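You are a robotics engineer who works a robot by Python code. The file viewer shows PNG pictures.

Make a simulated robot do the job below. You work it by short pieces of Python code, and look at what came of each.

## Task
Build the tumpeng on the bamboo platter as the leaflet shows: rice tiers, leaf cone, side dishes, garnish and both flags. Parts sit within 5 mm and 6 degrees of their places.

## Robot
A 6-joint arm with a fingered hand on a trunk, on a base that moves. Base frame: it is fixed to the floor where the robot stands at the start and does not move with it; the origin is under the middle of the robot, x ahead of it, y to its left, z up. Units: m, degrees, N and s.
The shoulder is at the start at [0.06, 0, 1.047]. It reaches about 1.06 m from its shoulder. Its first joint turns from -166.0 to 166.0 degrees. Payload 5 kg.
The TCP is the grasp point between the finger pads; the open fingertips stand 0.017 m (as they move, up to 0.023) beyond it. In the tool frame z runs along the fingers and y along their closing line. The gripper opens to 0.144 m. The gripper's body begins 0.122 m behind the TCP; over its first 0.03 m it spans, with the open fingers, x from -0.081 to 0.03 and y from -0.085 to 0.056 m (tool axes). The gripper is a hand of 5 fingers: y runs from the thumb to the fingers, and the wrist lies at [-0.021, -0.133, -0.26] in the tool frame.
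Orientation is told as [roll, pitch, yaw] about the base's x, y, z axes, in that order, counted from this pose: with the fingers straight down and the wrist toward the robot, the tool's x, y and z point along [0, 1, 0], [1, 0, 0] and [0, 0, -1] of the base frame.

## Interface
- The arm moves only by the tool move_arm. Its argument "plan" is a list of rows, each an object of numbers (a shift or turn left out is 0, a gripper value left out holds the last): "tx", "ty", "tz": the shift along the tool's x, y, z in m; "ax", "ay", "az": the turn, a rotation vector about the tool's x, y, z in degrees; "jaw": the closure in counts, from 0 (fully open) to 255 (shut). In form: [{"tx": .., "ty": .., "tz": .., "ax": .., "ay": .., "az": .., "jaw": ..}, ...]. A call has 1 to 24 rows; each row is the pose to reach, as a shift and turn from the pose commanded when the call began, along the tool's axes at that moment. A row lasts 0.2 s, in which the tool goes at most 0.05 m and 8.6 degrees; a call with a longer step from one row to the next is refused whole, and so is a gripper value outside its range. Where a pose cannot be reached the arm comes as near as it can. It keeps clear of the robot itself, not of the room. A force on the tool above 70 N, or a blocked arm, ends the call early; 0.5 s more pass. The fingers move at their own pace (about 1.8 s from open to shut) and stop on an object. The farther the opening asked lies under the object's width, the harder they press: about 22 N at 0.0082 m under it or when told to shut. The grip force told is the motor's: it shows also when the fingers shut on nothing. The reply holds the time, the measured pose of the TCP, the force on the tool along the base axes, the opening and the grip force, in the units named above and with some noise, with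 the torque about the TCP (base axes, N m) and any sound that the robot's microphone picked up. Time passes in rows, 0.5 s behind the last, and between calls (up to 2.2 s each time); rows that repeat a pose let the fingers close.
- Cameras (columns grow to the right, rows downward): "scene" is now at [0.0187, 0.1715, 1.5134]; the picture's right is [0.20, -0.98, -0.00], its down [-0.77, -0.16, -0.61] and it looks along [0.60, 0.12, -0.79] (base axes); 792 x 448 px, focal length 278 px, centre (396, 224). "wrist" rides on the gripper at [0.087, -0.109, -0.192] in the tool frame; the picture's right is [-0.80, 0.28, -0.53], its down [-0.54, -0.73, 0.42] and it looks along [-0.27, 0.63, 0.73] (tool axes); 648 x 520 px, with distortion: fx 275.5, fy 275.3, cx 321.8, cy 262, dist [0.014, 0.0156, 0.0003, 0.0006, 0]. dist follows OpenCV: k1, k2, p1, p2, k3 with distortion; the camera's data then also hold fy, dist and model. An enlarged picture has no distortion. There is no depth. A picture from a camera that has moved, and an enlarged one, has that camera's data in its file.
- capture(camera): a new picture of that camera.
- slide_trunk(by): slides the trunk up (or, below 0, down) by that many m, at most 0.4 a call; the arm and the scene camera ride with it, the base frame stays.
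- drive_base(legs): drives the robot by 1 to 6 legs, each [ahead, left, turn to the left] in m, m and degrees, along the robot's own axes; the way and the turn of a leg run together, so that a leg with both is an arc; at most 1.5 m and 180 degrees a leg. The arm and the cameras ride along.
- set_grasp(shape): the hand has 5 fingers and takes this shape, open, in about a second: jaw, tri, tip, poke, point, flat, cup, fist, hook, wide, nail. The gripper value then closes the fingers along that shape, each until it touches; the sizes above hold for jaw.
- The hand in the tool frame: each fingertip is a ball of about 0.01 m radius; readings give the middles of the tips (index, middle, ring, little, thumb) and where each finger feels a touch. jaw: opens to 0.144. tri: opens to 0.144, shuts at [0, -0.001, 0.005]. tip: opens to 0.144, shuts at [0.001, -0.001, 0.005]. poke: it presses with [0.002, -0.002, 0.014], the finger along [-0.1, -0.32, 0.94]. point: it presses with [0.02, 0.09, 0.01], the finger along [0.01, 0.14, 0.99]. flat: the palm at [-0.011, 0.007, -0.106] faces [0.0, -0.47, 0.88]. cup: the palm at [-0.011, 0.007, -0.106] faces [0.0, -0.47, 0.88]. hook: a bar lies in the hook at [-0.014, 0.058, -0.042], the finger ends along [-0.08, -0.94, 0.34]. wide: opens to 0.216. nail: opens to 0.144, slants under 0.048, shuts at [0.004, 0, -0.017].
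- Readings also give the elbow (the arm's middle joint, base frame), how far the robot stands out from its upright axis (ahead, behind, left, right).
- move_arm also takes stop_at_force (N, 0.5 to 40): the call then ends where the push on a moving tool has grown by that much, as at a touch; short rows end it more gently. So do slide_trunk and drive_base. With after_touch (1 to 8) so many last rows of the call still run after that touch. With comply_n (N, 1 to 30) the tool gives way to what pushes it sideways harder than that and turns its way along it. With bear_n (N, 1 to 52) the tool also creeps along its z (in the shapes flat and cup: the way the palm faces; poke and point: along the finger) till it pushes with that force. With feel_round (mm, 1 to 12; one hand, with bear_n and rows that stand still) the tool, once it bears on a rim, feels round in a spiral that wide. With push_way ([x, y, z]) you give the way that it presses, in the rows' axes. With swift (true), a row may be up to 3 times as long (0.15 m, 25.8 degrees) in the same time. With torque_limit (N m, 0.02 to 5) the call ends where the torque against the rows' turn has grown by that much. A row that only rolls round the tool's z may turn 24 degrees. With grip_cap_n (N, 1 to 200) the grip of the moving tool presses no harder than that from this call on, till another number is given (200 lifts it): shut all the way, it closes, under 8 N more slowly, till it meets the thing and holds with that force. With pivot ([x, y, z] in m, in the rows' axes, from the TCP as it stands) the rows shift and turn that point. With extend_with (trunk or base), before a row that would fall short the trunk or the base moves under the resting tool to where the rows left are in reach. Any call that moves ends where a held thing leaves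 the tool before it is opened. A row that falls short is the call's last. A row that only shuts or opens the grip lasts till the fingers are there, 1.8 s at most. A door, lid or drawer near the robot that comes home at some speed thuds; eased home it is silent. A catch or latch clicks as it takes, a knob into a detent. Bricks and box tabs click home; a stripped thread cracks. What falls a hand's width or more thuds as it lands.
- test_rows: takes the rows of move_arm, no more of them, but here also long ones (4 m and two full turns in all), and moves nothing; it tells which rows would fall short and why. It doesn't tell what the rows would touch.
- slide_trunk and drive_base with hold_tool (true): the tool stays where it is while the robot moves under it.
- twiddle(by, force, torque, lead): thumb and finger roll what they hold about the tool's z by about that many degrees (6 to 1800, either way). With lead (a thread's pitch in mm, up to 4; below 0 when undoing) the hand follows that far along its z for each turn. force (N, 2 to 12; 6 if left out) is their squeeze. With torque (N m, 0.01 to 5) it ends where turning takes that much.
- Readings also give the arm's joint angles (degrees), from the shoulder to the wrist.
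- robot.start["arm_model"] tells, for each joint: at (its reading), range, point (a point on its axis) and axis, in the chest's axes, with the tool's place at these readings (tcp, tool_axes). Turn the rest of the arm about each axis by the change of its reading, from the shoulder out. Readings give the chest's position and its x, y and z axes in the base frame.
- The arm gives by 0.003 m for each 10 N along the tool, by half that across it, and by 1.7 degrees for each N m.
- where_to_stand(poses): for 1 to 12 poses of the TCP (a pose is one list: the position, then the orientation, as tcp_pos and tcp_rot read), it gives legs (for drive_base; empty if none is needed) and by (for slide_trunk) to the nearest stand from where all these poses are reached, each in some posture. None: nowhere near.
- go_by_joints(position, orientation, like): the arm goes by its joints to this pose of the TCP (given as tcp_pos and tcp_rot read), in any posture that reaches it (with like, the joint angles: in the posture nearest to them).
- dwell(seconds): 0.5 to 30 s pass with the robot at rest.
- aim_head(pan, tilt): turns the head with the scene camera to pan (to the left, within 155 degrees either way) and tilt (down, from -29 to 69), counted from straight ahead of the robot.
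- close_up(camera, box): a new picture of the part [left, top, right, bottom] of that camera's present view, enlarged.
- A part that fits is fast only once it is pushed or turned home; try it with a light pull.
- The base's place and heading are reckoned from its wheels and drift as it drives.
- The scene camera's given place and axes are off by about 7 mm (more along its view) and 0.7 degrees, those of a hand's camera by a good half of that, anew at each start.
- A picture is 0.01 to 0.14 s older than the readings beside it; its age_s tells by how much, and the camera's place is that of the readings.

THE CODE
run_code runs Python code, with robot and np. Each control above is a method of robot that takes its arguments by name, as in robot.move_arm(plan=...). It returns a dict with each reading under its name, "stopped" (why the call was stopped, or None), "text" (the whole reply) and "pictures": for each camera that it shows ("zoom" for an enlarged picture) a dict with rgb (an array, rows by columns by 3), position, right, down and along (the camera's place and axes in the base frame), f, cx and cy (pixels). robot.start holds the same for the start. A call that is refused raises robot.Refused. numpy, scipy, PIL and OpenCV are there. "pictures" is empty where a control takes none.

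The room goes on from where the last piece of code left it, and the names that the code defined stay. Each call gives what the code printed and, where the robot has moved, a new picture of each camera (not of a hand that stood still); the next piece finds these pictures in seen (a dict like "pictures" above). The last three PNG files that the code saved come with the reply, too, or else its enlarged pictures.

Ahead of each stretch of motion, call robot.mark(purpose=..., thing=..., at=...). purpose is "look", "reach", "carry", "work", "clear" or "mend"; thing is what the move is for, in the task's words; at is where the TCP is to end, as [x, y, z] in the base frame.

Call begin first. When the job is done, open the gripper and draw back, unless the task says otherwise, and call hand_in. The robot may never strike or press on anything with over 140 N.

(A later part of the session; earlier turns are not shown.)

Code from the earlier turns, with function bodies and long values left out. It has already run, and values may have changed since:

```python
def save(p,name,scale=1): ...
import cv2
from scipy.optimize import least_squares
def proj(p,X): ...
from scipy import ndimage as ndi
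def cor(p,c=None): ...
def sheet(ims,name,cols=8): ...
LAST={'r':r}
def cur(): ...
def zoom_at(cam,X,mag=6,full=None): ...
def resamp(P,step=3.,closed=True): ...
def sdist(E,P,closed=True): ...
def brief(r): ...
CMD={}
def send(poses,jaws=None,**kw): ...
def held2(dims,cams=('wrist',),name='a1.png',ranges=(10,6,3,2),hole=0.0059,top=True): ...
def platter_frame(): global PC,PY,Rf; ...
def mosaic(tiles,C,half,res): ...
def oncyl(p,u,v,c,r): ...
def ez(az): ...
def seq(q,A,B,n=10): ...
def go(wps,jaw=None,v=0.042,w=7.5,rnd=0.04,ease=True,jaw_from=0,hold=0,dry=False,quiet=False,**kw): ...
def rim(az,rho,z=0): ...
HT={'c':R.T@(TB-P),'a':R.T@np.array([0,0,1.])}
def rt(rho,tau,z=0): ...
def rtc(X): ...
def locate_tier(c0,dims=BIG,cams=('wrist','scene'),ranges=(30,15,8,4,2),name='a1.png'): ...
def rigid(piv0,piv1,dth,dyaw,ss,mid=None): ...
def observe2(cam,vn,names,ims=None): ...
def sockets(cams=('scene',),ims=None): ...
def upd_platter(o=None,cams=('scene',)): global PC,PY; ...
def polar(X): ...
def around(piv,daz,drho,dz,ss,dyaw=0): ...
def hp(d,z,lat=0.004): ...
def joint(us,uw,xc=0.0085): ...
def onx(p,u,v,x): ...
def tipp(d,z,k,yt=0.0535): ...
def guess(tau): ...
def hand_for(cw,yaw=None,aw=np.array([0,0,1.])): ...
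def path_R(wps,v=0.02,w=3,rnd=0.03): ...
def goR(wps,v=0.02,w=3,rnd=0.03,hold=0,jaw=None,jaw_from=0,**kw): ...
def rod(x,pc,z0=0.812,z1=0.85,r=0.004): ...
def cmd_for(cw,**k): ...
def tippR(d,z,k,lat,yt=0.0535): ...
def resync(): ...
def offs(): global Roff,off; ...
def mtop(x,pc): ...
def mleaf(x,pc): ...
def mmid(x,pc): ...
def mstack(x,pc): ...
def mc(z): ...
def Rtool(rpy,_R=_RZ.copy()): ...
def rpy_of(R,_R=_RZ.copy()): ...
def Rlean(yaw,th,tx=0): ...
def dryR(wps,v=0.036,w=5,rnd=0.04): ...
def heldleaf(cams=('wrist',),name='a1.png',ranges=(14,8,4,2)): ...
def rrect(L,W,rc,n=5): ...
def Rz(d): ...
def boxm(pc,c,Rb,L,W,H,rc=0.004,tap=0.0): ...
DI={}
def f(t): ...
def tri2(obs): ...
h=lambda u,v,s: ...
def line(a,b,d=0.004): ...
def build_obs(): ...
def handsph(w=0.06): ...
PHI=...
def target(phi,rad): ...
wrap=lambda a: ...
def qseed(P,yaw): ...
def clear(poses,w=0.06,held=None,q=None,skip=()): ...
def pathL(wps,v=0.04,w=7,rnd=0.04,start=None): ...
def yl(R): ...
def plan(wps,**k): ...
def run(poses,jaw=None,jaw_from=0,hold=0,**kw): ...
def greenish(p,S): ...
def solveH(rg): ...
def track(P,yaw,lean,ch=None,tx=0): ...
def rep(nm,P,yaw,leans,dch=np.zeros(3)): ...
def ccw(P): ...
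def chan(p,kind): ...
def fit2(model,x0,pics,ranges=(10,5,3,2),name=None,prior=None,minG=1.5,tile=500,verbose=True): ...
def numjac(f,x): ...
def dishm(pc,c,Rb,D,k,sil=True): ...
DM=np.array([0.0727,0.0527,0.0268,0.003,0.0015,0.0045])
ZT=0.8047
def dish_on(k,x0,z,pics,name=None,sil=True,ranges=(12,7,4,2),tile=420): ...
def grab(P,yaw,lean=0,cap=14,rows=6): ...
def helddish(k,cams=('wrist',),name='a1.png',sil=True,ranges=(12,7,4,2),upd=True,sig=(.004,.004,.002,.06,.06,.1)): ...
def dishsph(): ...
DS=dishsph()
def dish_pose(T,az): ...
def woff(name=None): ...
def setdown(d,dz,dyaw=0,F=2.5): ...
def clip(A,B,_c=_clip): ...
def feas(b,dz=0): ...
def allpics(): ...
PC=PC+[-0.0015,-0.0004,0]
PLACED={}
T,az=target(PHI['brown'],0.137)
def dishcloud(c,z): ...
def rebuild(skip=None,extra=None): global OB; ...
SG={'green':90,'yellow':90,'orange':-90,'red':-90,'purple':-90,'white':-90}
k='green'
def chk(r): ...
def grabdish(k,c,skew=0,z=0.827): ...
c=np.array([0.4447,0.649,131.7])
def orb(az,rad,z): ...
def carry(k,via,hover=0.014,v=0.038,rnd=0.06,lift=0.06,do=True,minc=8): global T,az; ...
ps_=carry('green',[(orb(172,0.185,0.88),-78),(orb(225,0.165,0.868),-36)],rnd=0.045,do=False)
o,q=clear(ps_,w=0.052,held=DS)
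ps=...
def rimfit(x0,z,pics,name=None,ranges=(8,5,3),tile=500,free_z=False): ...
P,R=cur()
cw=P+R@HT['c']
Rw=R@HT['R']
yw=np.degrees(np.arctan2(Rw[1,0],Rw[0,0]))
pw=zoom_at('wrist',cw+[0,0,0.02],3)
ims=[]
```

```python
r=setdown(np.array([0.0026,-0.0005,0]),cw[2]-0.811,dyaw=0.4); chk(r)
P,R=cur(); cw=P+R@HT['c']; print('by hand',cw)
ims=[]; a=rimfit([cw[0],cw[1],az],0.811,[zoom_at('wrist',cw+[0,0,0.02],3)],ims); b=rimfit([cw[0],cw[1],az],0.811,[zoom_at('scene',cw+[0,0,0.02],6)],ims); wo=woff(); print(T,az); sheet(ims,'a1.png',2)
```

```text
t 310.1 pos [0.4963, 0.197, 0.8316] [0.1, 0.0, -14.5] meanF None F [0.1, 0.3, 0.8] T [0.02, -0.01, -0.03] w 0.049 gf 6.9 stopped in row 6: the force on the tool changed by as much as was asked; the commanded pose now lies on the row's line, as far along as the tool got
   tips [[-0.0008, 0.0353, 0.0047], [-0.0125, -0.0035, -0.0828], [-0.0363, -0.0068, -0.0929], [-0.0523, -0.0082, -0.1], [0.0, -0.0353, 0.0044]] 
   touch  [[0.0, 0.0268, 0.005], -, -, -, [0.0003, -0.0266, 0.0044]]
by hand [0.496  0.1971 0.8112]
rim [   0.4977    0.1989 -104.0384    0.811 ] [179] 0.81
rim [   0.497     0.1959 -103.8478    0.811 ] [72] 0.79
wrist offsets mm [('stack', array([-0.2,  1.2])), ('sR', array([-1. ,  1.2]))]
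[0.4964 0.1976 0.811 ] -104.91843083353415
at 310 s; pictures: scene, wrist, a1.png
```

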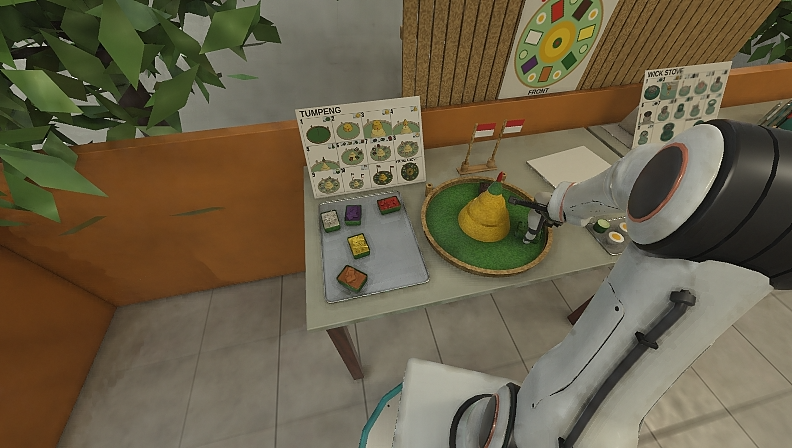

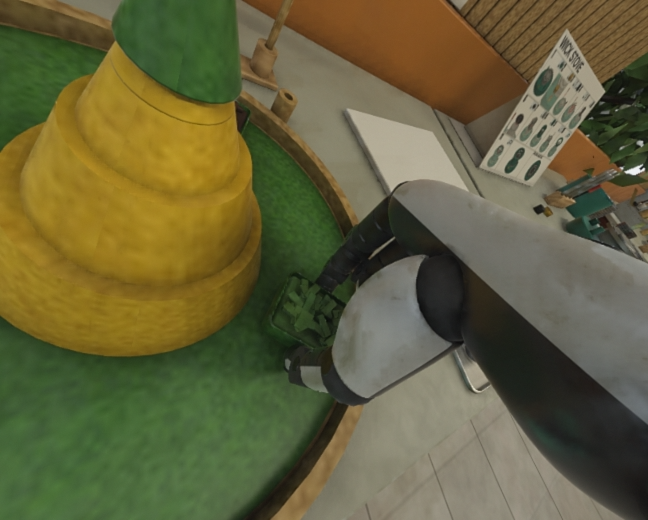

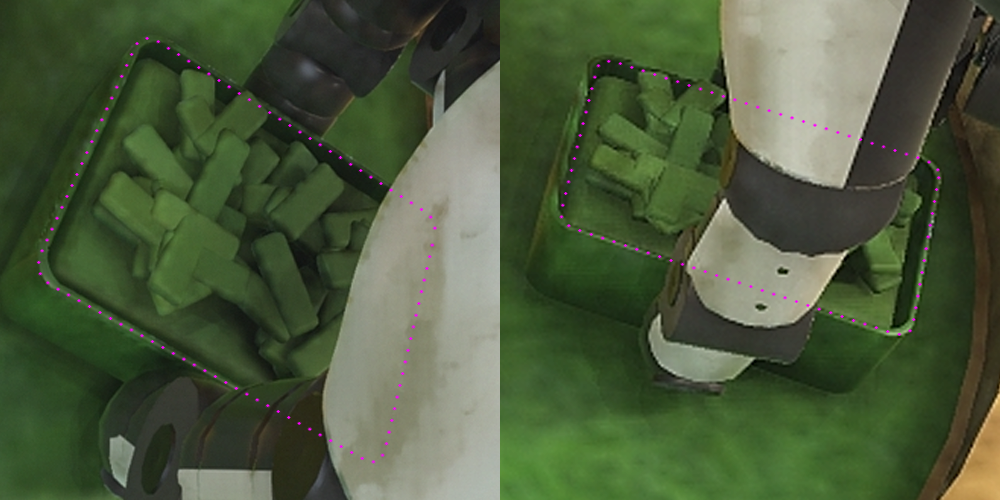

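```python
def release_and_go(kdone,knext,via,skew=0,jaw=138,hoverz=0.862,lift=0.05,cdone=None,do=True,rnd=0.04,relj=140):
    global k,c
    if kdone in DI: DI.pop(kdone)
    PLACED[kdone]=np.array(cdone) if cdone is not None else np.r_[T[:2],az]
    rebuild(knext); c=DI[knext]; y0,l0=yl(CMD['R']); ylast=via[-1][1] if via else y0; yaw=ylast+wrap(c[2]+SG[knext]+skew-ylast)
    ps_=plan([(CMD['P']+[0,0,lift],y0,0)]+[(np.array(p_,float),y_,0) for p_,y_ in via]+[(np.r_[c[:2],hoverz+0.025],yaw,0),(np.r_[c[:2],hoverz],yaw,0)],v=0.044,rnd=rnd)
    o,q=clear(ps_,w=0.07); o2,_=clear(ps_[3:],w=0.07,q=clear(ps_[:3])[1]); print(o,o2['dishes'],q.round())
    if not do or o['ik']>0.5 or min(v_ for k_,v_ in o.items() if k_ not in('n','ik','dq','m5','dishes'))<8 or o2['dishes']<4: print('not run'); return
    robot.mark(purpose='clear',thing=kdone+' side dish',at=[float(x_) for x_ in CMD['P']+[0,0,lift]])
    r=send([(CMD['P'],CMD['R'])]*1,[relj]); print('w',r['width'],r['force'])
    robot.mark(purpose='reach',thing=knext+' side dish',at=[float(c[0]),float(c[1]),0.827])
    r=chk(run(ps_,jaw=jaw,jaw_from=4 if jaw!=relj else 0,hold=2)); brief(r); k=knext
    ims=[]; pw=zoom_at('wrist',np.r_[c[:2],0.82],3.5); c=dish_on(k,DI[k],ZT,[pw],name=ims,tile=500); print(DI[k]); 
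    p_=zoom_at('scene',np.r_[PLACED[kdone][:2],0.83],6); e=rimfit(PLACED[kdone],0.811,[p_],ims); sheet(ims,'a1.png',2)
release_and_go('green','yellow',[(orb(205,0.19,0.885),-35),(np.array([0.33,0.47,0.885]),-48)],jaw=140)
```

```text
{'n': 17, 'ik': 0.0, 'dq': 30, 'm5': 8, 'tump': 59, 'rim': 41, 'flag1': 290, 'flag2': 291, 'leaflet': 251, 'dishes': 9} 48 [-56.  33.  92. -61.  89. 102.]
w 0.0641 [-0.4, -0.3, -0.4]
t 316.5 pos [0.3466, 0.7065, 0.8624] [-0.1, -0.1, -56.1] meanF  [-0.04, 0.36, -0.27] F [0.2, 0.3, 0.0] T [0.03, 0.03, 0.02] w 0.0642 gf 0.0 None
   tips [[-0.0006, 0.0424, 0.0059], [-0.0114, -0.006, -0.0675], [-0.0347, -0.0101, -0.0787], [-0.0517, -0.0123, -0.0886], [0.0004, -0.0437, 0.0041]] 
   touch None
[   0.3471    0.7089 -146.2778] n 249 inl 0.78
[   0.3464    0.7081 -146.2495]
rim [   0.4968    0.1959 -103.7869    0.811 ] [113] 0.69
at 317 s; pictures: scene, wrist, a1.png
```

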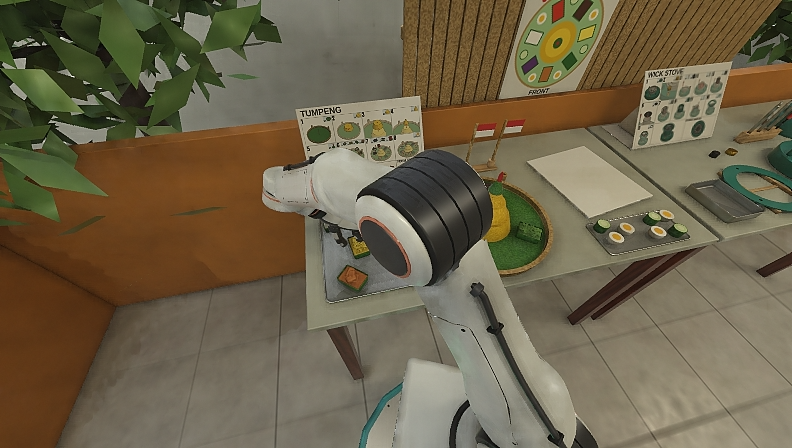

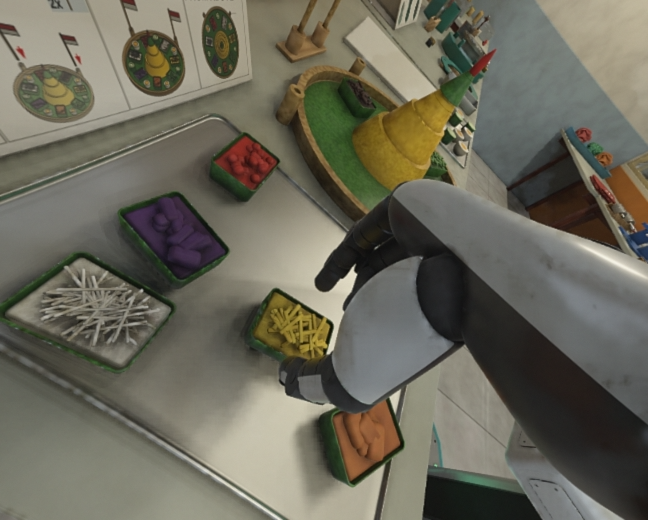

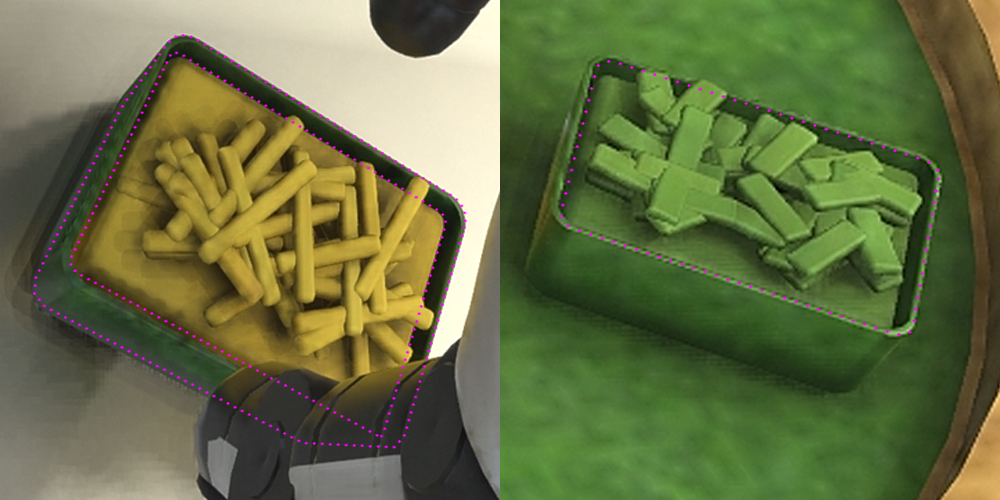

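```python
c5=grabdish(k,c)
def hovercheck(k):
    global cw,wo,est
    P,R=cur(); cw=P+R@HT['c']; Rw=R@HT['R']; yw=np.degrees(np.arctan2(Rw[1,0],Rw[0,0])); print('by hand',cw,round(yw,1),'target',T,round(az,1))
    ims=[]; pw=zoom_at('wrist',cw+[0,0,0.02],3); ps=zoom_at('scene',cw+[0,0,0.02],6)
    a=dish_on(k,[cw[0],cw[1],yw],cw[2],[pw],ims,sil=False,ranges=(8,5,3,2),tile=500)
    try: b=dish_on(k,[cw[0],cw[1],yw],cw[2],[ps],ims,sil=False,ranges=(6,4,2),tile=500)
    except Exception as e: b=None; print('scene hidden')
    wo=woff(ims); sheet(ims,'a2.png',len(ims)); est=(a,b)
    print('err mm: hand',((cw[:2]-T[:2])*1000).round(1),'wrist',((a[:2]-wo-T[:2])*1000).round(1),round(wrap(a[2]-az),1),'scene',None if b is None else (((b[:2]-T[:2])*1000).round(1),round(wrap(b[2]-az),1)))
if abs(HT['c'][0])<0.005 and LAST['r']['grasp_force']>5:
    o_=carry('yellow',[(orb(185,0.19,0.895),-35),(orb(240,0.175,0.895),-5),(orb(292,0.15,0.885),26)],rnd=0.045,lift=0.065)
    if o_ is None: hovercheck(k)
```

```text
t 319.5 pos [0.3469, 0.711, 0.8259] [-0.1, -0.1, -56.1] meanF  [0.02, -0.19, -0.09] F [-0.4, -0.7, 0.2] T [0.02, 0.04, -0.02] w 0.0481 gf 7.1 None
   tips [[-0.0008, 0.0342, 0.0053], [-0.0111, -0.0063, -0.0794], [-0.0353, -0.009, -0.0893], [-0.051, -0.0093, -0.0969], [-0.0005, -0.0345, 0.0033]] 
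   touch  [[-0.0001, 0.0273, 0.0053], -, -, -, [0.0007, -0.0259, 0.0033]]
[   0.347     0.7095 -147.0309] n 196 inl 0.58
in tool [-0.0008  0.0013  0.0212] moved [-0.1  0.6 -0.8]
{'n': 24, 'ik': 0.0, 'dq': 48, 'm5': 13, 'tump': 22, 'rim': 21, 'flag1': 178, 'flag2': 169, 'leaflet': 223, 'dishes': 19} [  19.   40.   83.   32.   52. -100.] [0.6116 0.2198 0.8322] 37.4
not run
at 319 s; pictures: scene, wrist, a1.png
```

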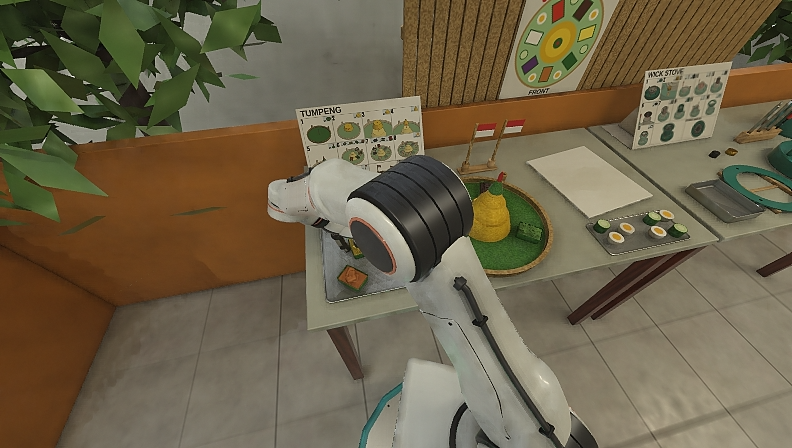

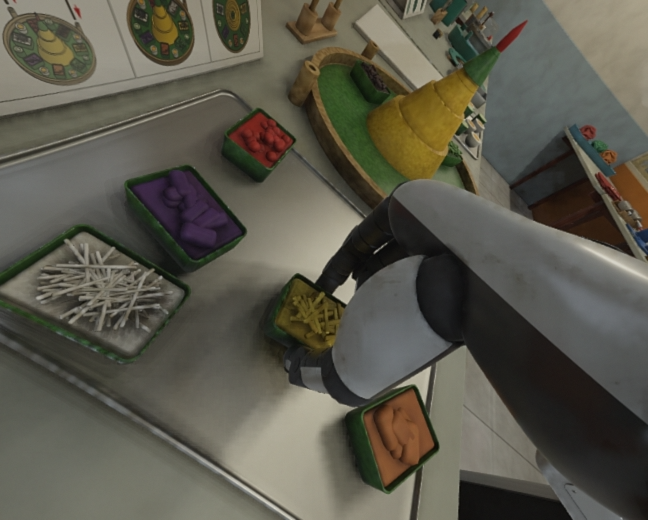

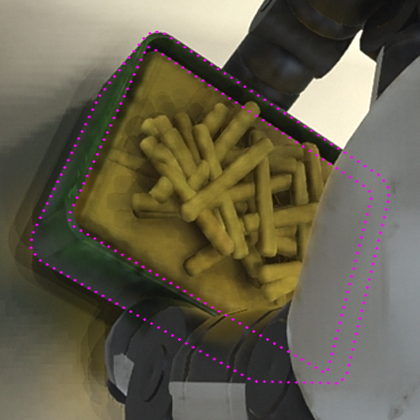

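```python
cands=[[(orb(185,0.19,0.92),-45),(orb(240,0.185,0.94),-28),(orb(292,0.17,0.92),8)],
       [(orb(185,0.18,0.94),-45),(orb(245,0.17,0.97),-22),(orb(296,0.16,0.93),16)],
       [(orb(190,0.19,0.90),-50),(orb(245,0.19,0.91),-35),(orb(295,0.185,0.90),0)],
       [(np.array([0.42,0.55,0.95]),-5),(orb(190,0.19,0.94),30),(orb(255,0.18,0.91),37)]]
for v_ in cands: o_=carry('yellow',v_,rnd=0.05,lift=0.065,do=False)
```

```text
{'n': 27, 'ik': 0.0, 'dq': 22, 'm5': 22, 'tump': 22, 'rim': 20, 'flag1': 178, 'flag2': 169, 'leaflet': 223, 'dishes': 36} [  19.   40.   83.   32.   52. -100.] [0.6116 0.2198 0.8322] 37.4
not run
{'n': 27, 'ik': 0.0, 'dq': 21, 'm5': 26, 'tump': 22, 'rim': 21, 'flag1': 178, 'flag2': 169, 'leaflet': 223, 'dishes': 36} [  19.   40.   83.   32.   52. -100.] [0.6116 0.2198 0.8322] 37.4
not run
{'n': 29, 'ik': 0.0, 'dq': 22, 'm5': 19, 'tump': 22, 'rim': 15, 'flag1': 178, 'flag2': 169, 'leaflet': 223, 'dishes': 36} [  19.   40.   83.   32.   52. -100.] [0.6116 0.2198 0.8322] 37.4
not run
{'n': 26, 'ik': 0.0, 'dq': 31, 'm5': 22, 'tump': 21, 'rim': 22, 'flag1': 178, 'flag2': 169, 'leaflet': 223, 'dishes': 9} [  19.   40.   83.   32.   52. -100.] [0.6116 0.2198 0.8322] 37.4
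not run
at 319 s; pictures: none, as the robot has not moved
```

```python
o_=carry('yellow',[(orb(188,0.178,0.93),-45),(orb(245,0.17,0.955),-24),(orb(297,0.158,0.915),14)],rnd=0.05,lift=0.06,v=0.042)
if o_ is None: hovercheck(k)
```

```text
{'n': 25, 'ik': 0.0, 'dq': 22, 'm5': 24, 'tump': 22, 'rim': 21, 'flag1': 178, 'flag2': 169, 'leaflet': 223, 'dishes': 35} [  19.   40.   83.   32.   52. -100.] [0.6116 0.2198 0.8322] 37.4
t 326.5 pos [0.6135, 0.2217, 0.8452] [-0.1, 0.0, 37.3] meanF  [0.05, -0.02, -0.94] F [0.0, 0.2, -0.8] T [0.01, -0.01, -0.02] w 0.0465 gf 7.1 None
   tips [[0.0007, 0.0339, 0.007], [-0.0112, -0.0036, -0.0814], [-0.0362, -0.0062, -0.0923], [-0.0521, -0.0066, -0.1002], [-0.0005, -0.0345, 0.0033]] 
   touch  [[0.0001, 0.0261, 0.0044], -, -, -, [-0.0004, -0.0257, 0.004]]
by hand [0.615  0.2218 0.824 ] -53.6 target [0.6131 0.2199 0.811 ] -53.5
[  0.6153   0.2201 -52.4977] n 109 inl 0.83
[  0.6155   0.2196 -52.5771] n 70 inl 0.81
wrist offsets mm [('stack', array([0.3, 1.2]))]
err mm: hand [1.9 1.9] wrist [ 1.9 -1. ] 1.0 scene (array([ 2.4, -0.3]), np.float64(0.9))
at 327 s; pictures: scene, wrist, a2.png
```

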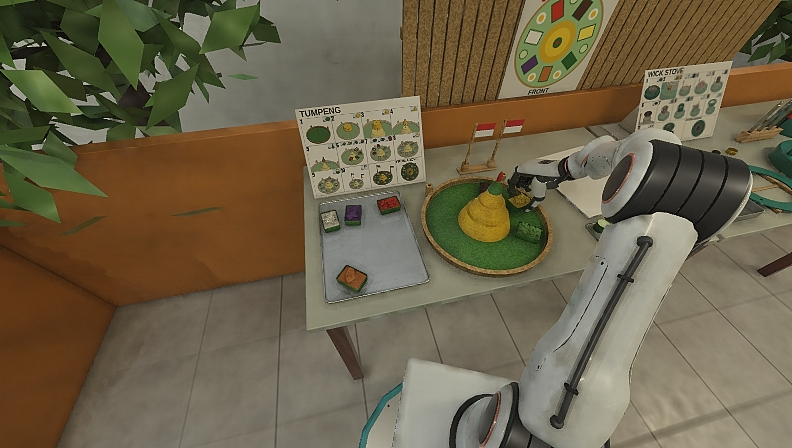

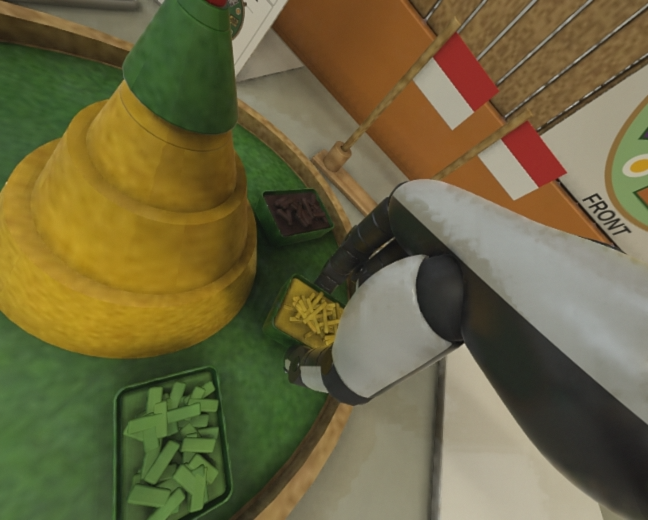

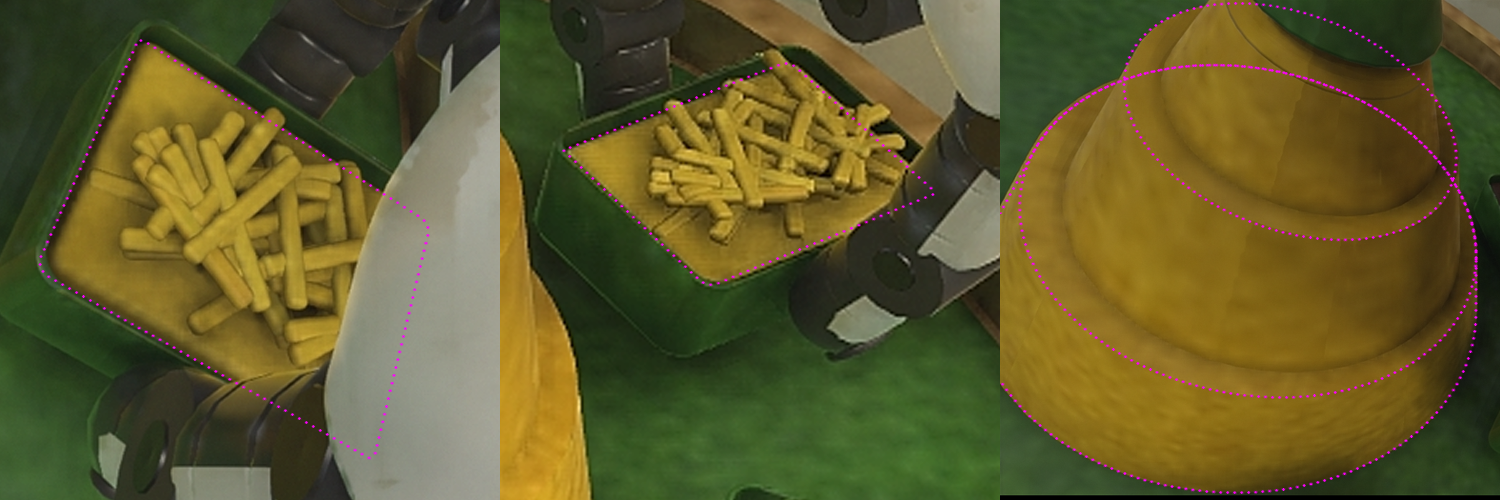

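```python
r=chk(setdown(np.array([-0.002,0.0002,0]),cw[2]-0.811,dyaw=-0.9))
hovercheck(k)
ims=[]
for k_ in ('brown','green'):
    Tk,azk=target(PHI[k_],0.137); p_=zoom_at('wrist',Tk+[0,0,0.02],3.5 if k_=='brown' else 2.5)
    e=rimfit(PLACED[k_],0.811,[p_],ims); print(k_,((e[:2]-wo-Tk[:2])*1000).round(1),round(wrap(e[2]-azk),1))
    e=dish_on(k_,PLACED[k_],0.811,[p_],ims,sil=False,tile=500); print(k_,((e[:2]-wo-Tk[:2])*1000).round(1),round(wrap(e[2]-azk),1))
sheet(ims,'a1.png',4)
```

```text
t 328.4 pos [0.6112, 0.2207, 0.8316] [-0.1, 0.1, 36.7] meanF None F [0.5, 0.8, 0.2] T [0.03, -0.03, 0.01] w 0.0465 gf 7.5 stopped in row 6: the force on the tool changed by as much as was asked; the commanded pose now lies on the row's line, as far along as the tool got
   tips [[0.0007, 0.0339, 0.007], [-0.0112, -0.0036, -0.0814], [-0.0362, -0.0062, -0.0923], [-0.0521, -0.0066, -0.1002], [-0.0005, -0.0345, 0.0033]] 
   touch  [[0.0011, 0.0258, 0.0051], -, -, -, [-0.0002, -0.0259, 0.0045]]
by hand [0.6127 0.2208 0.8104] -54.2 target [0.6131 0.2199 0.811 ] -53.5
[  0.6126   0.2177 -52.9653] n 106 inl 0.92
[  0.612    0.2199 -53.0941] n 61 inl 0.95
wrist offsets mm [('stack', array([ 0.1, -0.9]))]
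err mm: hand [-0.5  0.9] wrist [-0.7 -1.3] 0.5 scene (array([-1.1, -0. ]), np.float64(0.4))
rim [ 0.6648  0.3241 -1.9864  0.811 ] [258] 0.63
brown [-3.9 -0.2] 0.1
[ 0.6649  0.3245 -1.7574] n 175 inl 0.92
brown [-3.7  0.3] 0.3
rim [   0.4988    0.1961 -104.1927    0.811 ] [307] 0.95
green [ 2.4 -0.7] 0.7
[   0.4961    0.1959 -104.2338] n 176 inl 0.95
green [-0.4 -0.9] 0.7
at 328 s; pictures: scene, wrist, a2.png, a1.png
```

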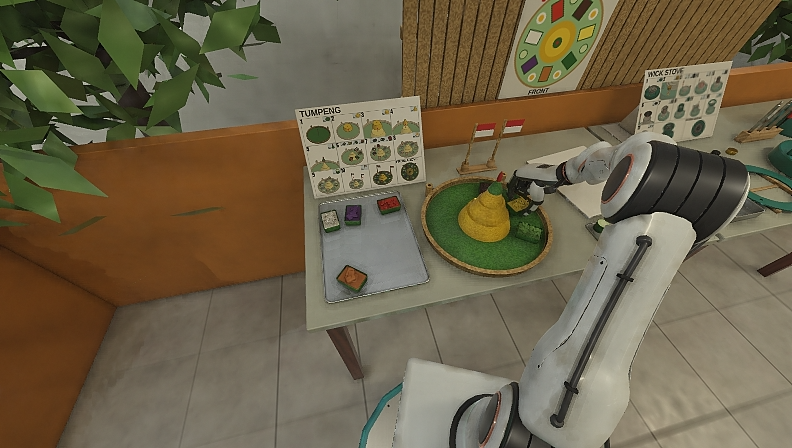

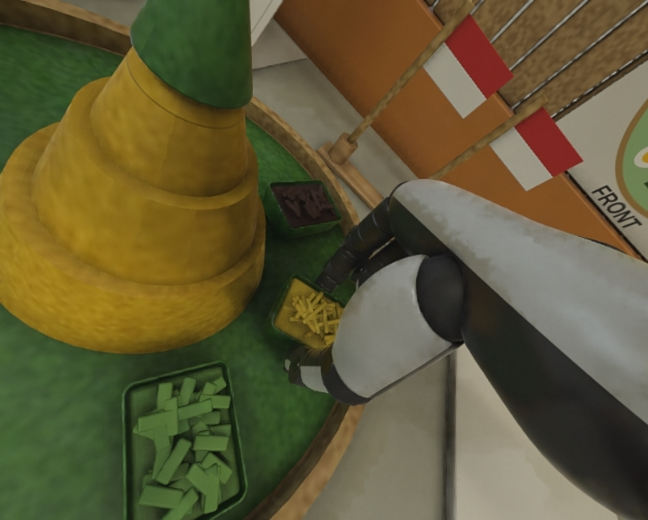

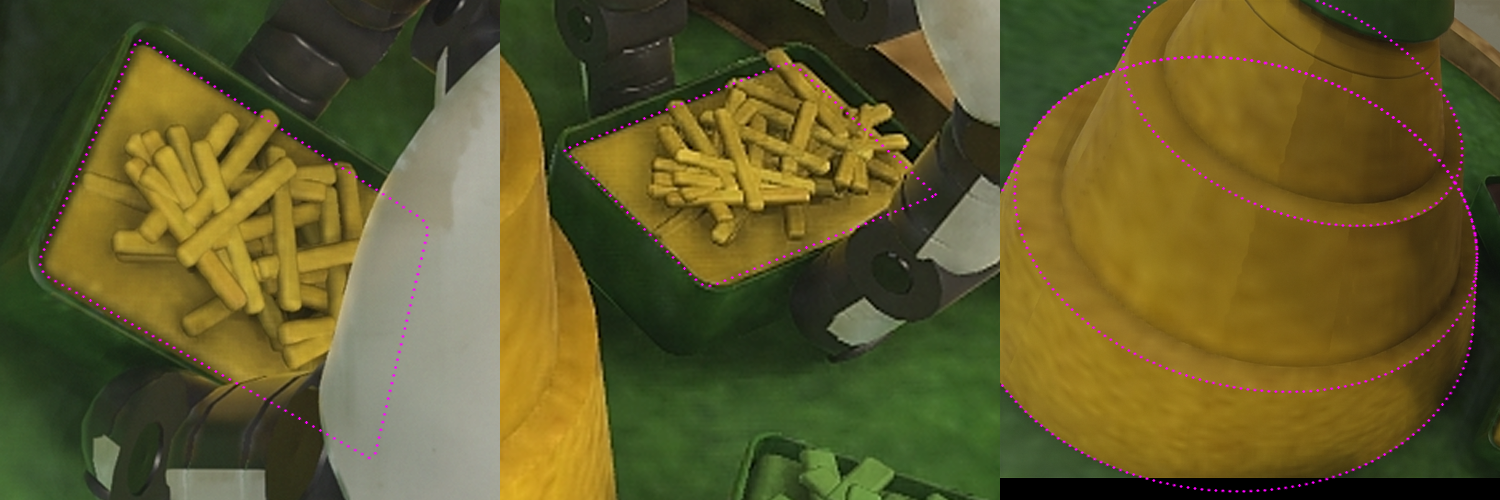

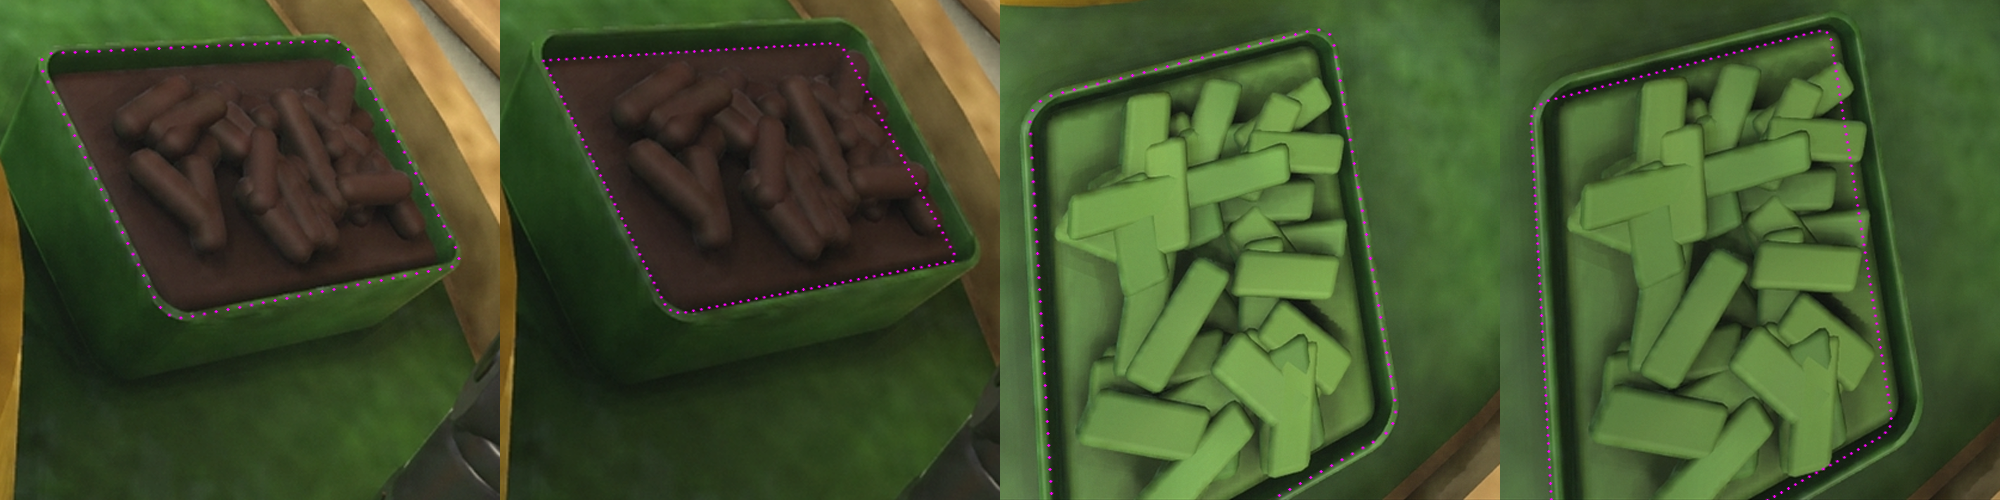

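```python
cY=np.array([0.6124,0.2195,-53.0]); DI.pop('yellow',None); PLACED['yellow']=cY; PLACED['green']=np.array([0.4969,0.1965,-104.1]); PLACED['brown']=np.array([0.6651,0.3252,-1.9])
rebuild('brown'); cb=PLACED['brown']; y0,l0=yl(CMD['R'])
for yaw,lean in ((88,0),(88,6),(80,0),(75,0)):
    ps_=plan([(CMD['P']+[0,0,0.04],y0,0),(np.r_[cb[:2],0.875],yaw,lean),(np.r_[cb[:2],0.833],yaw,lean)],v=0.035,rnd=0.02); o,q=clear(ps_,w=0.068); print(yaw,lean,o,q.round())
```

```text
88 0 {'n': 11, 'ik': 0.0, 'dq': 16, 'm5': 51, 'tump': 48, 'rim': 43, 'flag1': 55, 'flag2': 90, 'leaflet': 170, 'dishes': 6} [  10.   73.   25.    3.  107. -135.]
88 6 {'n': 11, 'ik': 16.2, 'dq': 28, 'm5': 51, 'tump': 48, 'rim': 37, 'flag1': 46, 'flag2': 75, 'leaflet': 169, 'dishes': 6} [  10.   80.   12.   -3.  118. -134.]
80 0 {'n': 10, 'ik': 0.0, 'dq': 10, 'm5': 51, 'tump': 43, 'rim': 40, 'flag1': 55, 'flag2': 90, 'leaflet': 168, 'dishes': 6} [  10.   65.   40.   10.   93. -127.]
75 0 {'n': 9, 'ik': 0.0, 'dq': 9, 'm5': 51, 'tump': 39, 'rim': 36, 'flag1': 56, 'flag2': 89, 'leaflet': 167, 'dishes': 6} [  10.   61.   47.   14.   87. -123.]
at 328 s; pictures: none, as the robot has not moved
```

```python
robot.mark(purpose='clear',thing='yellow side dish',at=list(CMD['P']+[0,0,0.04]))
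r=send([(CMD['P'],CMD['R'])],[140]); print(r['width'])
robot.mark(purpose='mend',thing='brown side dish',at=[cb[0],cb[1],0.833])
ps_=plan([(CMD['P']+[0,0,0.045],y0,0),(np.r_[cb[:2],0.878],78,0),(np.r_[cb[:2],0.863],84,0)],v=0.035,rnd=0.02); print(clear(ps_,w=0.068))
r=chk(run(ps_,hold=2)); brief(r)
k='brown'; T,az=target(PHI[k],0.137); T[2]=0.811; ims=[]
pw=zoom_at('wrist',np.r_[cb[:2],0.83],3); a=dish_on(k,cb,0.811,[pw],ims,sil=False,tile=500); e=rimfit(cb,0.811,[pw],ims); wo=woff(ims); sheet(ims,'a1.png',3)
print(((a[:2]-wo-T[:2])*1000).round(1),((e[:2]-wo-T[:2])*1000).round(1))
```

```text
0.063
({'n': 10, 'ik': 0.0, 'dq': 10, 'm5': 51, 'tump': 49, 'rim': 45, 'flag1': 55, 'flag2': 91, 'leaflet': 179, 'dishes': 6}, array([   9.9655,   67.0843,   31.8076,    4.9117,  102.9598, -130.635 ]))
t 332.8 pos [0.6642, 0.3256, 0.8637] [0.0, -0.2, 84.0] meanF  [0.11, -0.05, -0.03] F [0.2, 0.5, 0.5] T [-0.01, -0.01, 0.0] w 0.063 gf 0.0 None
   tips [[-0.0006, 0.0425, 0.006], [-0.0114, -0.0062, -0.0661], [-0.0353, -0.0101, -0.0792], [-0.0518, -0.0112, -0.088], [-0.0001, -0.0441, 0.0053]] 
   touch None
[ 0.6672  0.326  -1.819 ] n 192 inl 0.98
rim [ 0.6665  0.3254 -1.7264  0.811 ] [166] 0.81
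wrist offsets mm [('stack', array([1.8, 0.5])), ('sL', array([1.7, 0.1])), ('sR', array([1.9, 0.4]))]
[-3.2  0.5] [-3.8 -0. ]
at 333 s; pictures: scene, wrist, a1.png
```

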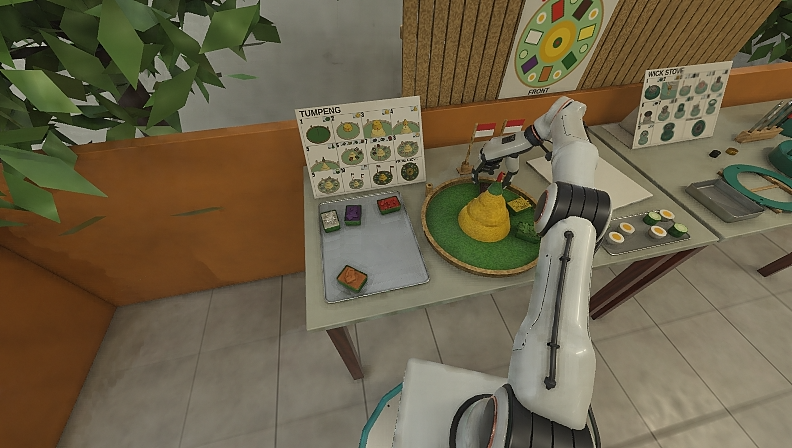

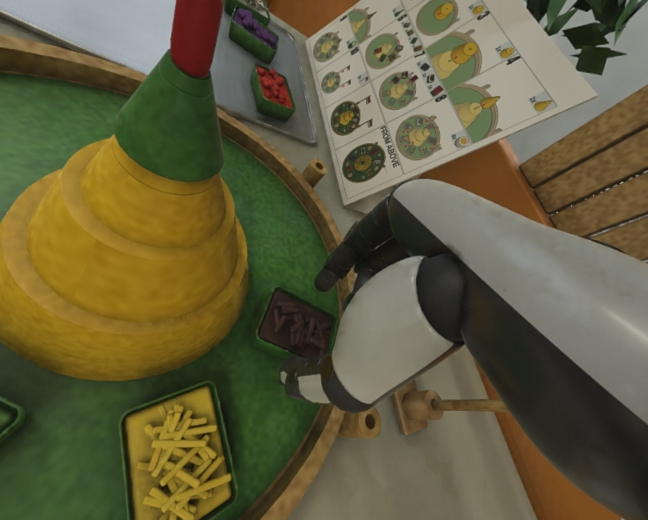

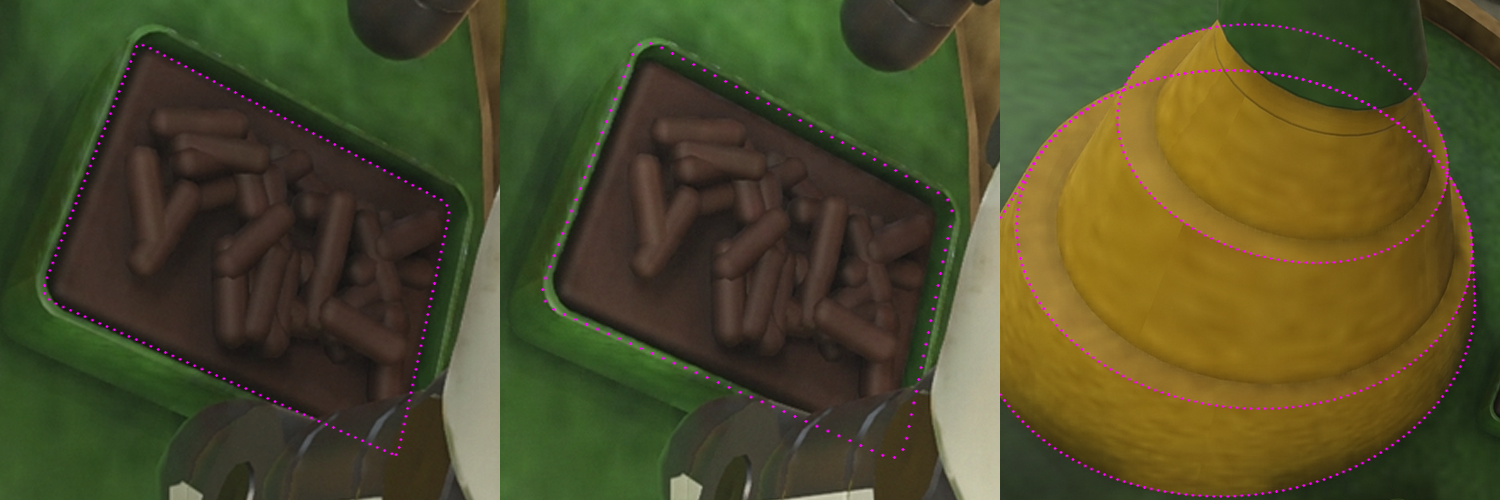

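```python
r=grab([0.667,0.3258,0.8335],84,cap=7,rows=2); chk(r)
def meas(k,c0,name='a1.png',z=0.811):
    global wo
    ims=[]; Tk,azk=target(PHI[k],0.137); pw=zoom_at('wrist',np.r_[c0[:2],0.83],3); a=dish_on(k,c0,z,[pw],ims,sil=False,tile=500,ranges=(9,5,3,2)); e=rimfit(c0,z,[pw],ims); wo=woff(ims); sheet(ims,name,len(ims))
    err=(a[:2]+e[:2])/2-wo-Tk[:2]; print('err mm',((a[:2]-wo-Tk[:2])*1000).round(1),((e[:2]-wo-Tk[:2])*1000).round(1),'deg',round(wrap(a[2]-azk),1),round(wrap(e[2]-azk),1)); return err
err=meas('brown',a)
if np.linalg.norm(err)<0.006:
    d=np.r_[-err,0]; Pa,Ra=CMD['P'].copy(),CMD['R'].copy()
    r=chk(send([(Pa+d*0.3+[0,0,0.0015],Ra),(Pa+d+[0,0,0.0015],Ra),(Pa+d,Ra),(Pa+d,Ra)])); brief(r)
    err=meas('brown',a+d,'a2.png')
```

```text
t 335.1 pos [0.6687, 0.3256, 0.8345] [-0.1, -0.3, 83.8] meanF  [-0.06, 0.19, 0.24] F [0.6, 0.9, 0.1] T [0.03, 0.03, 0.0] w 0.0479 gf 6.9 None
   tips [[-0.0003, 0.0346, 0.0055], [-0.0119, -0.0062, -0.0738], [-0.0351, -0.0098, -0.0839], [-0.0504, -0.0104, -0.0923], [0.0, -0.0363, 0.0046]] 
   touch  [[0.0, 0.0263, 0.005], -, -, -, [0.0008, -0.0272, 0.0042]]
[ 0.667   0.3248 -2.0232] n 165 inl 0.96
rim [ 0.6665  0.3245 -1.6783  0.811 ] [212] 0.69
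wrist offsets mm [('stack', array([2. , 0.2])), ('sL', array([2. , 0.6])), ('sR', array([1.7, 0.1]))]
err mm [-3.5 -0.6] [-3.9 -0.9] deg 0.0 0.4
t 336.1 pos [0.672, 0.3248, 0.8333] [-0.1, -0.3, 83.8] meanF None F [-1.1, 0.3, -0.4] T [0.05, -0.01, -0.04] w 0.0477 gf 6.7 None
   tips [[-0.0003, 0.0346, 0.0055], [-0.0116, -0.0044, -0.0835], [-0.0355, -0.0077, -0.0919], [-0.0514, -0.0084, -0.0996], [0.0, -0.0363, 0.0046]] 
   touch  [[-0.0005, 0.026, 0.0052], -, -, -, [0.0015, -0.0267, 0.0041]]
[ 0.6696  0.3274 -2.1779] n 166 inl 0.94
rim [ 0.669   0.3274 -0.7942  0.811 ] [221] 0.52
wrist offsets mm [('stack', array([0.3, 2.4])), ('sL', array([0.2, 2.4])), ('sR', array([0.2, 2.3]))]
err mm [ 0.8 -0.1] [ 0.3 -0.1] deg -0.1 1.3
at 336 s; pictures: scene, wrist, a1.png, a2.png
```

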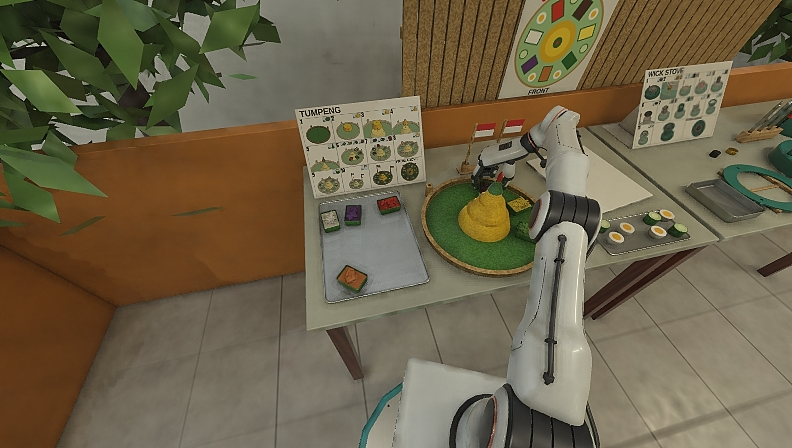

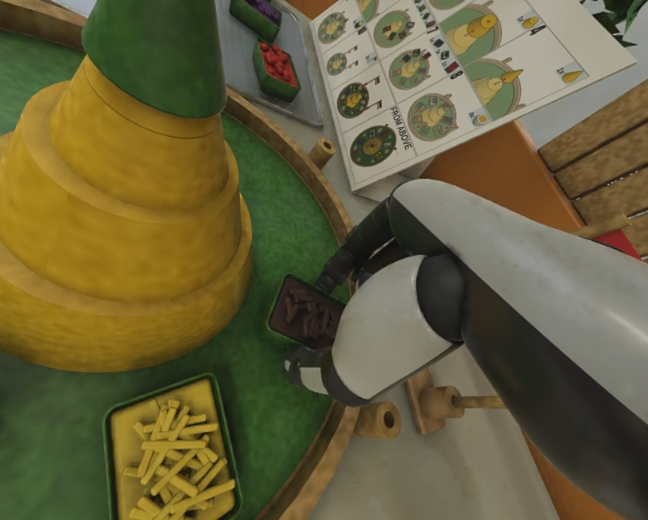

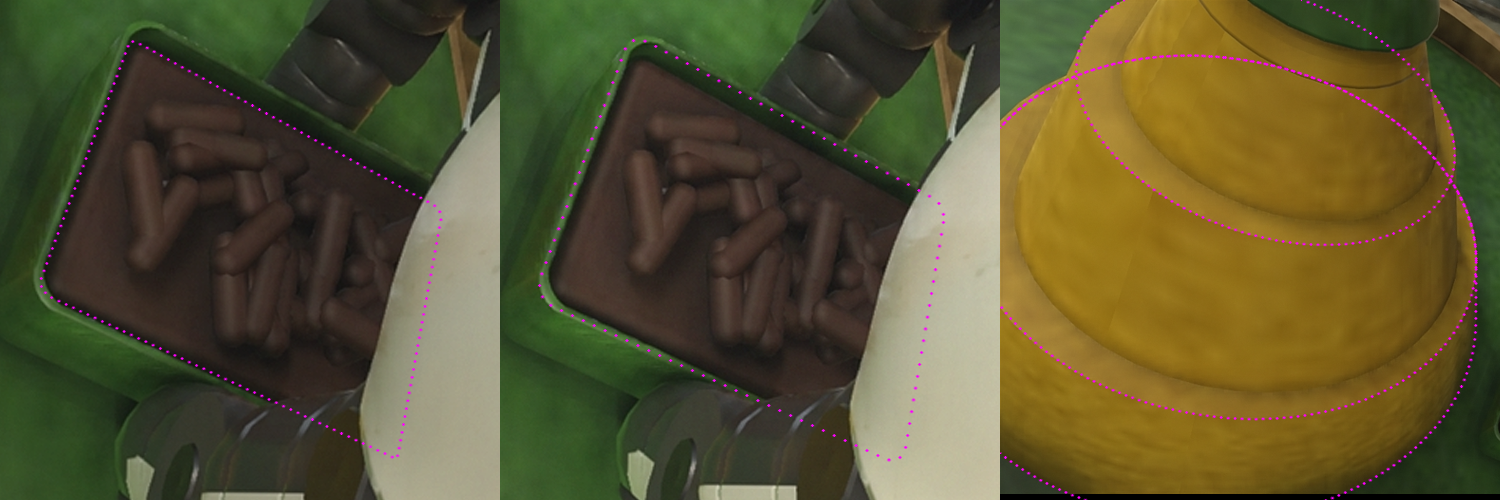

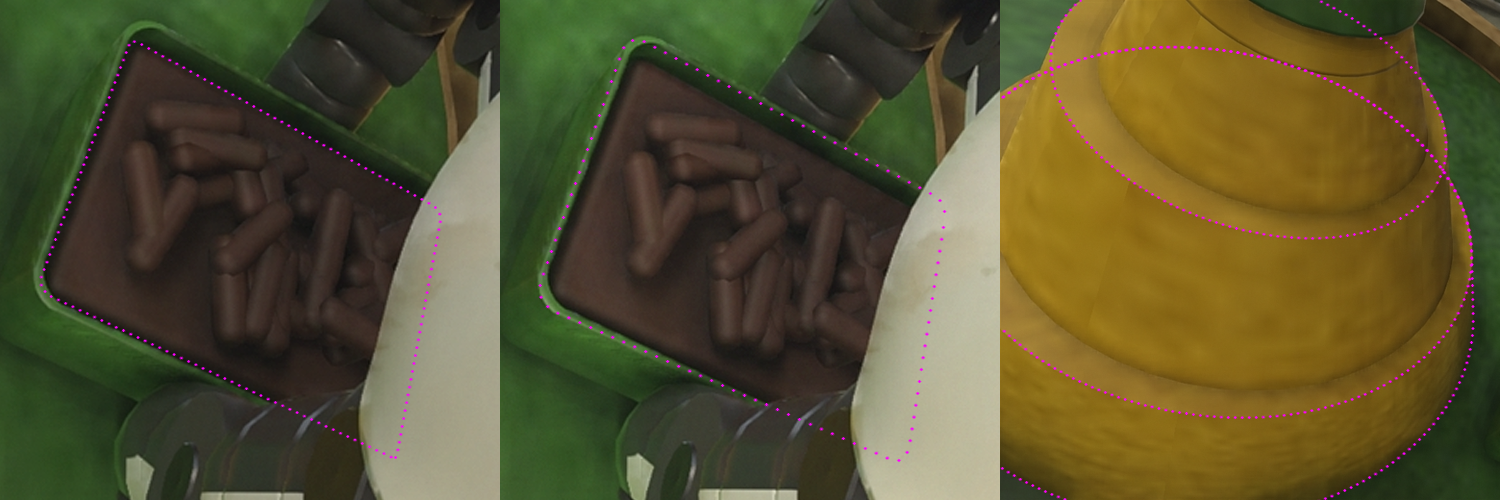

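```python
T,az=target(PHI['brown'],0.137)
for via,lift in (([(orb(45,0.15,0.95),70),(orb(100,0.2,0.97),35)],0.045),([(orb(35,0.13,0.98),70),(orb(105,0.17,0.99),40)],0.045),([(orb(30,0.10,1.03),65),(orb(120,0.13,1.03),35)],0.045)):
    release_and_go('brown','orange',via,lift=lift,do=False,rnd=0.06)
```

```text
{'n': 19, 'ik': 0.0, 'dq': 31, 'm5': 24, 'tump': 57, 'rim': 40, 'flag1': 45, 'flag2': 84, 'leaflet': 141, 'dishes': 9} 79 [-66.  11. 124. -66.  61. 101.]
not run
{'n': 19, 'ik': 0.0, 'dq': 32, 'm5': 25, 'tump': 42, 'rim': 40, 'flag1': 48, 'flag2': 84, 'leaflet': 169, 'dishes': 9} 97 [-66.  11. 124. -66.  61. 101.]
not run
{'n': 20, 'ik': 0.0, 'dq': 29, 'm5': 29, 'tump': 25, 'rim': 40, 'flag1': 48, 'flag2': 84, 'leaflet': 173, 'dishes': 9} 111 [-66.  11. 124. -66.  61. 101.]
not run
at 336 s; pictures: none, as the robot has not moved
```

```python
release_and_go('brown','orange',[(orb(45,0.15,0.95),58),(orb(98,0.21,0.96),8)],lift=0.045,rnd=0.06,jaw=140)
```

```text
{'n': 21, 'ik': 0.0, 'dq': 25, 'm5': 28, 'tump': 53, 'rim': 40, 'flag1': 45, 'flag2': 84, 'leaflet': 137, 'dishes': 10} 72 [-66.  11. 124. -66.  61. 101.]
w 0.063 [0.3, 0.9, -0.3]
t 343.1 pos [0.2338, 0.6944, 0.8636] [0.3, 0.0, -16.7] meanF  [-0.06, 0.23, -0.46] F [0.2, -0.7, 0.0] T [-0.03, 0.04, -0.02] w 0.063 gf 0.0 None
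   tips [[-0.0005, 0.0415, 0.0059], [-0.0123, -0.0054, -0.0675], [-0.0347, -0.0098, -0.0789], [-0.052, -0.0108, -0.0878], [-0.0006, -0.043, 0.0048]] 
   touch None
[ 0.2357  0.6937 73.2218] n 291 inl 0.86
[ 0.235   0.6932 73.2   ]
rim [ 0.6705  0.3266 -2.5995  0.811 ] [75] 0.97
at 343 s; pictures: scene, wrist, a1.png
```

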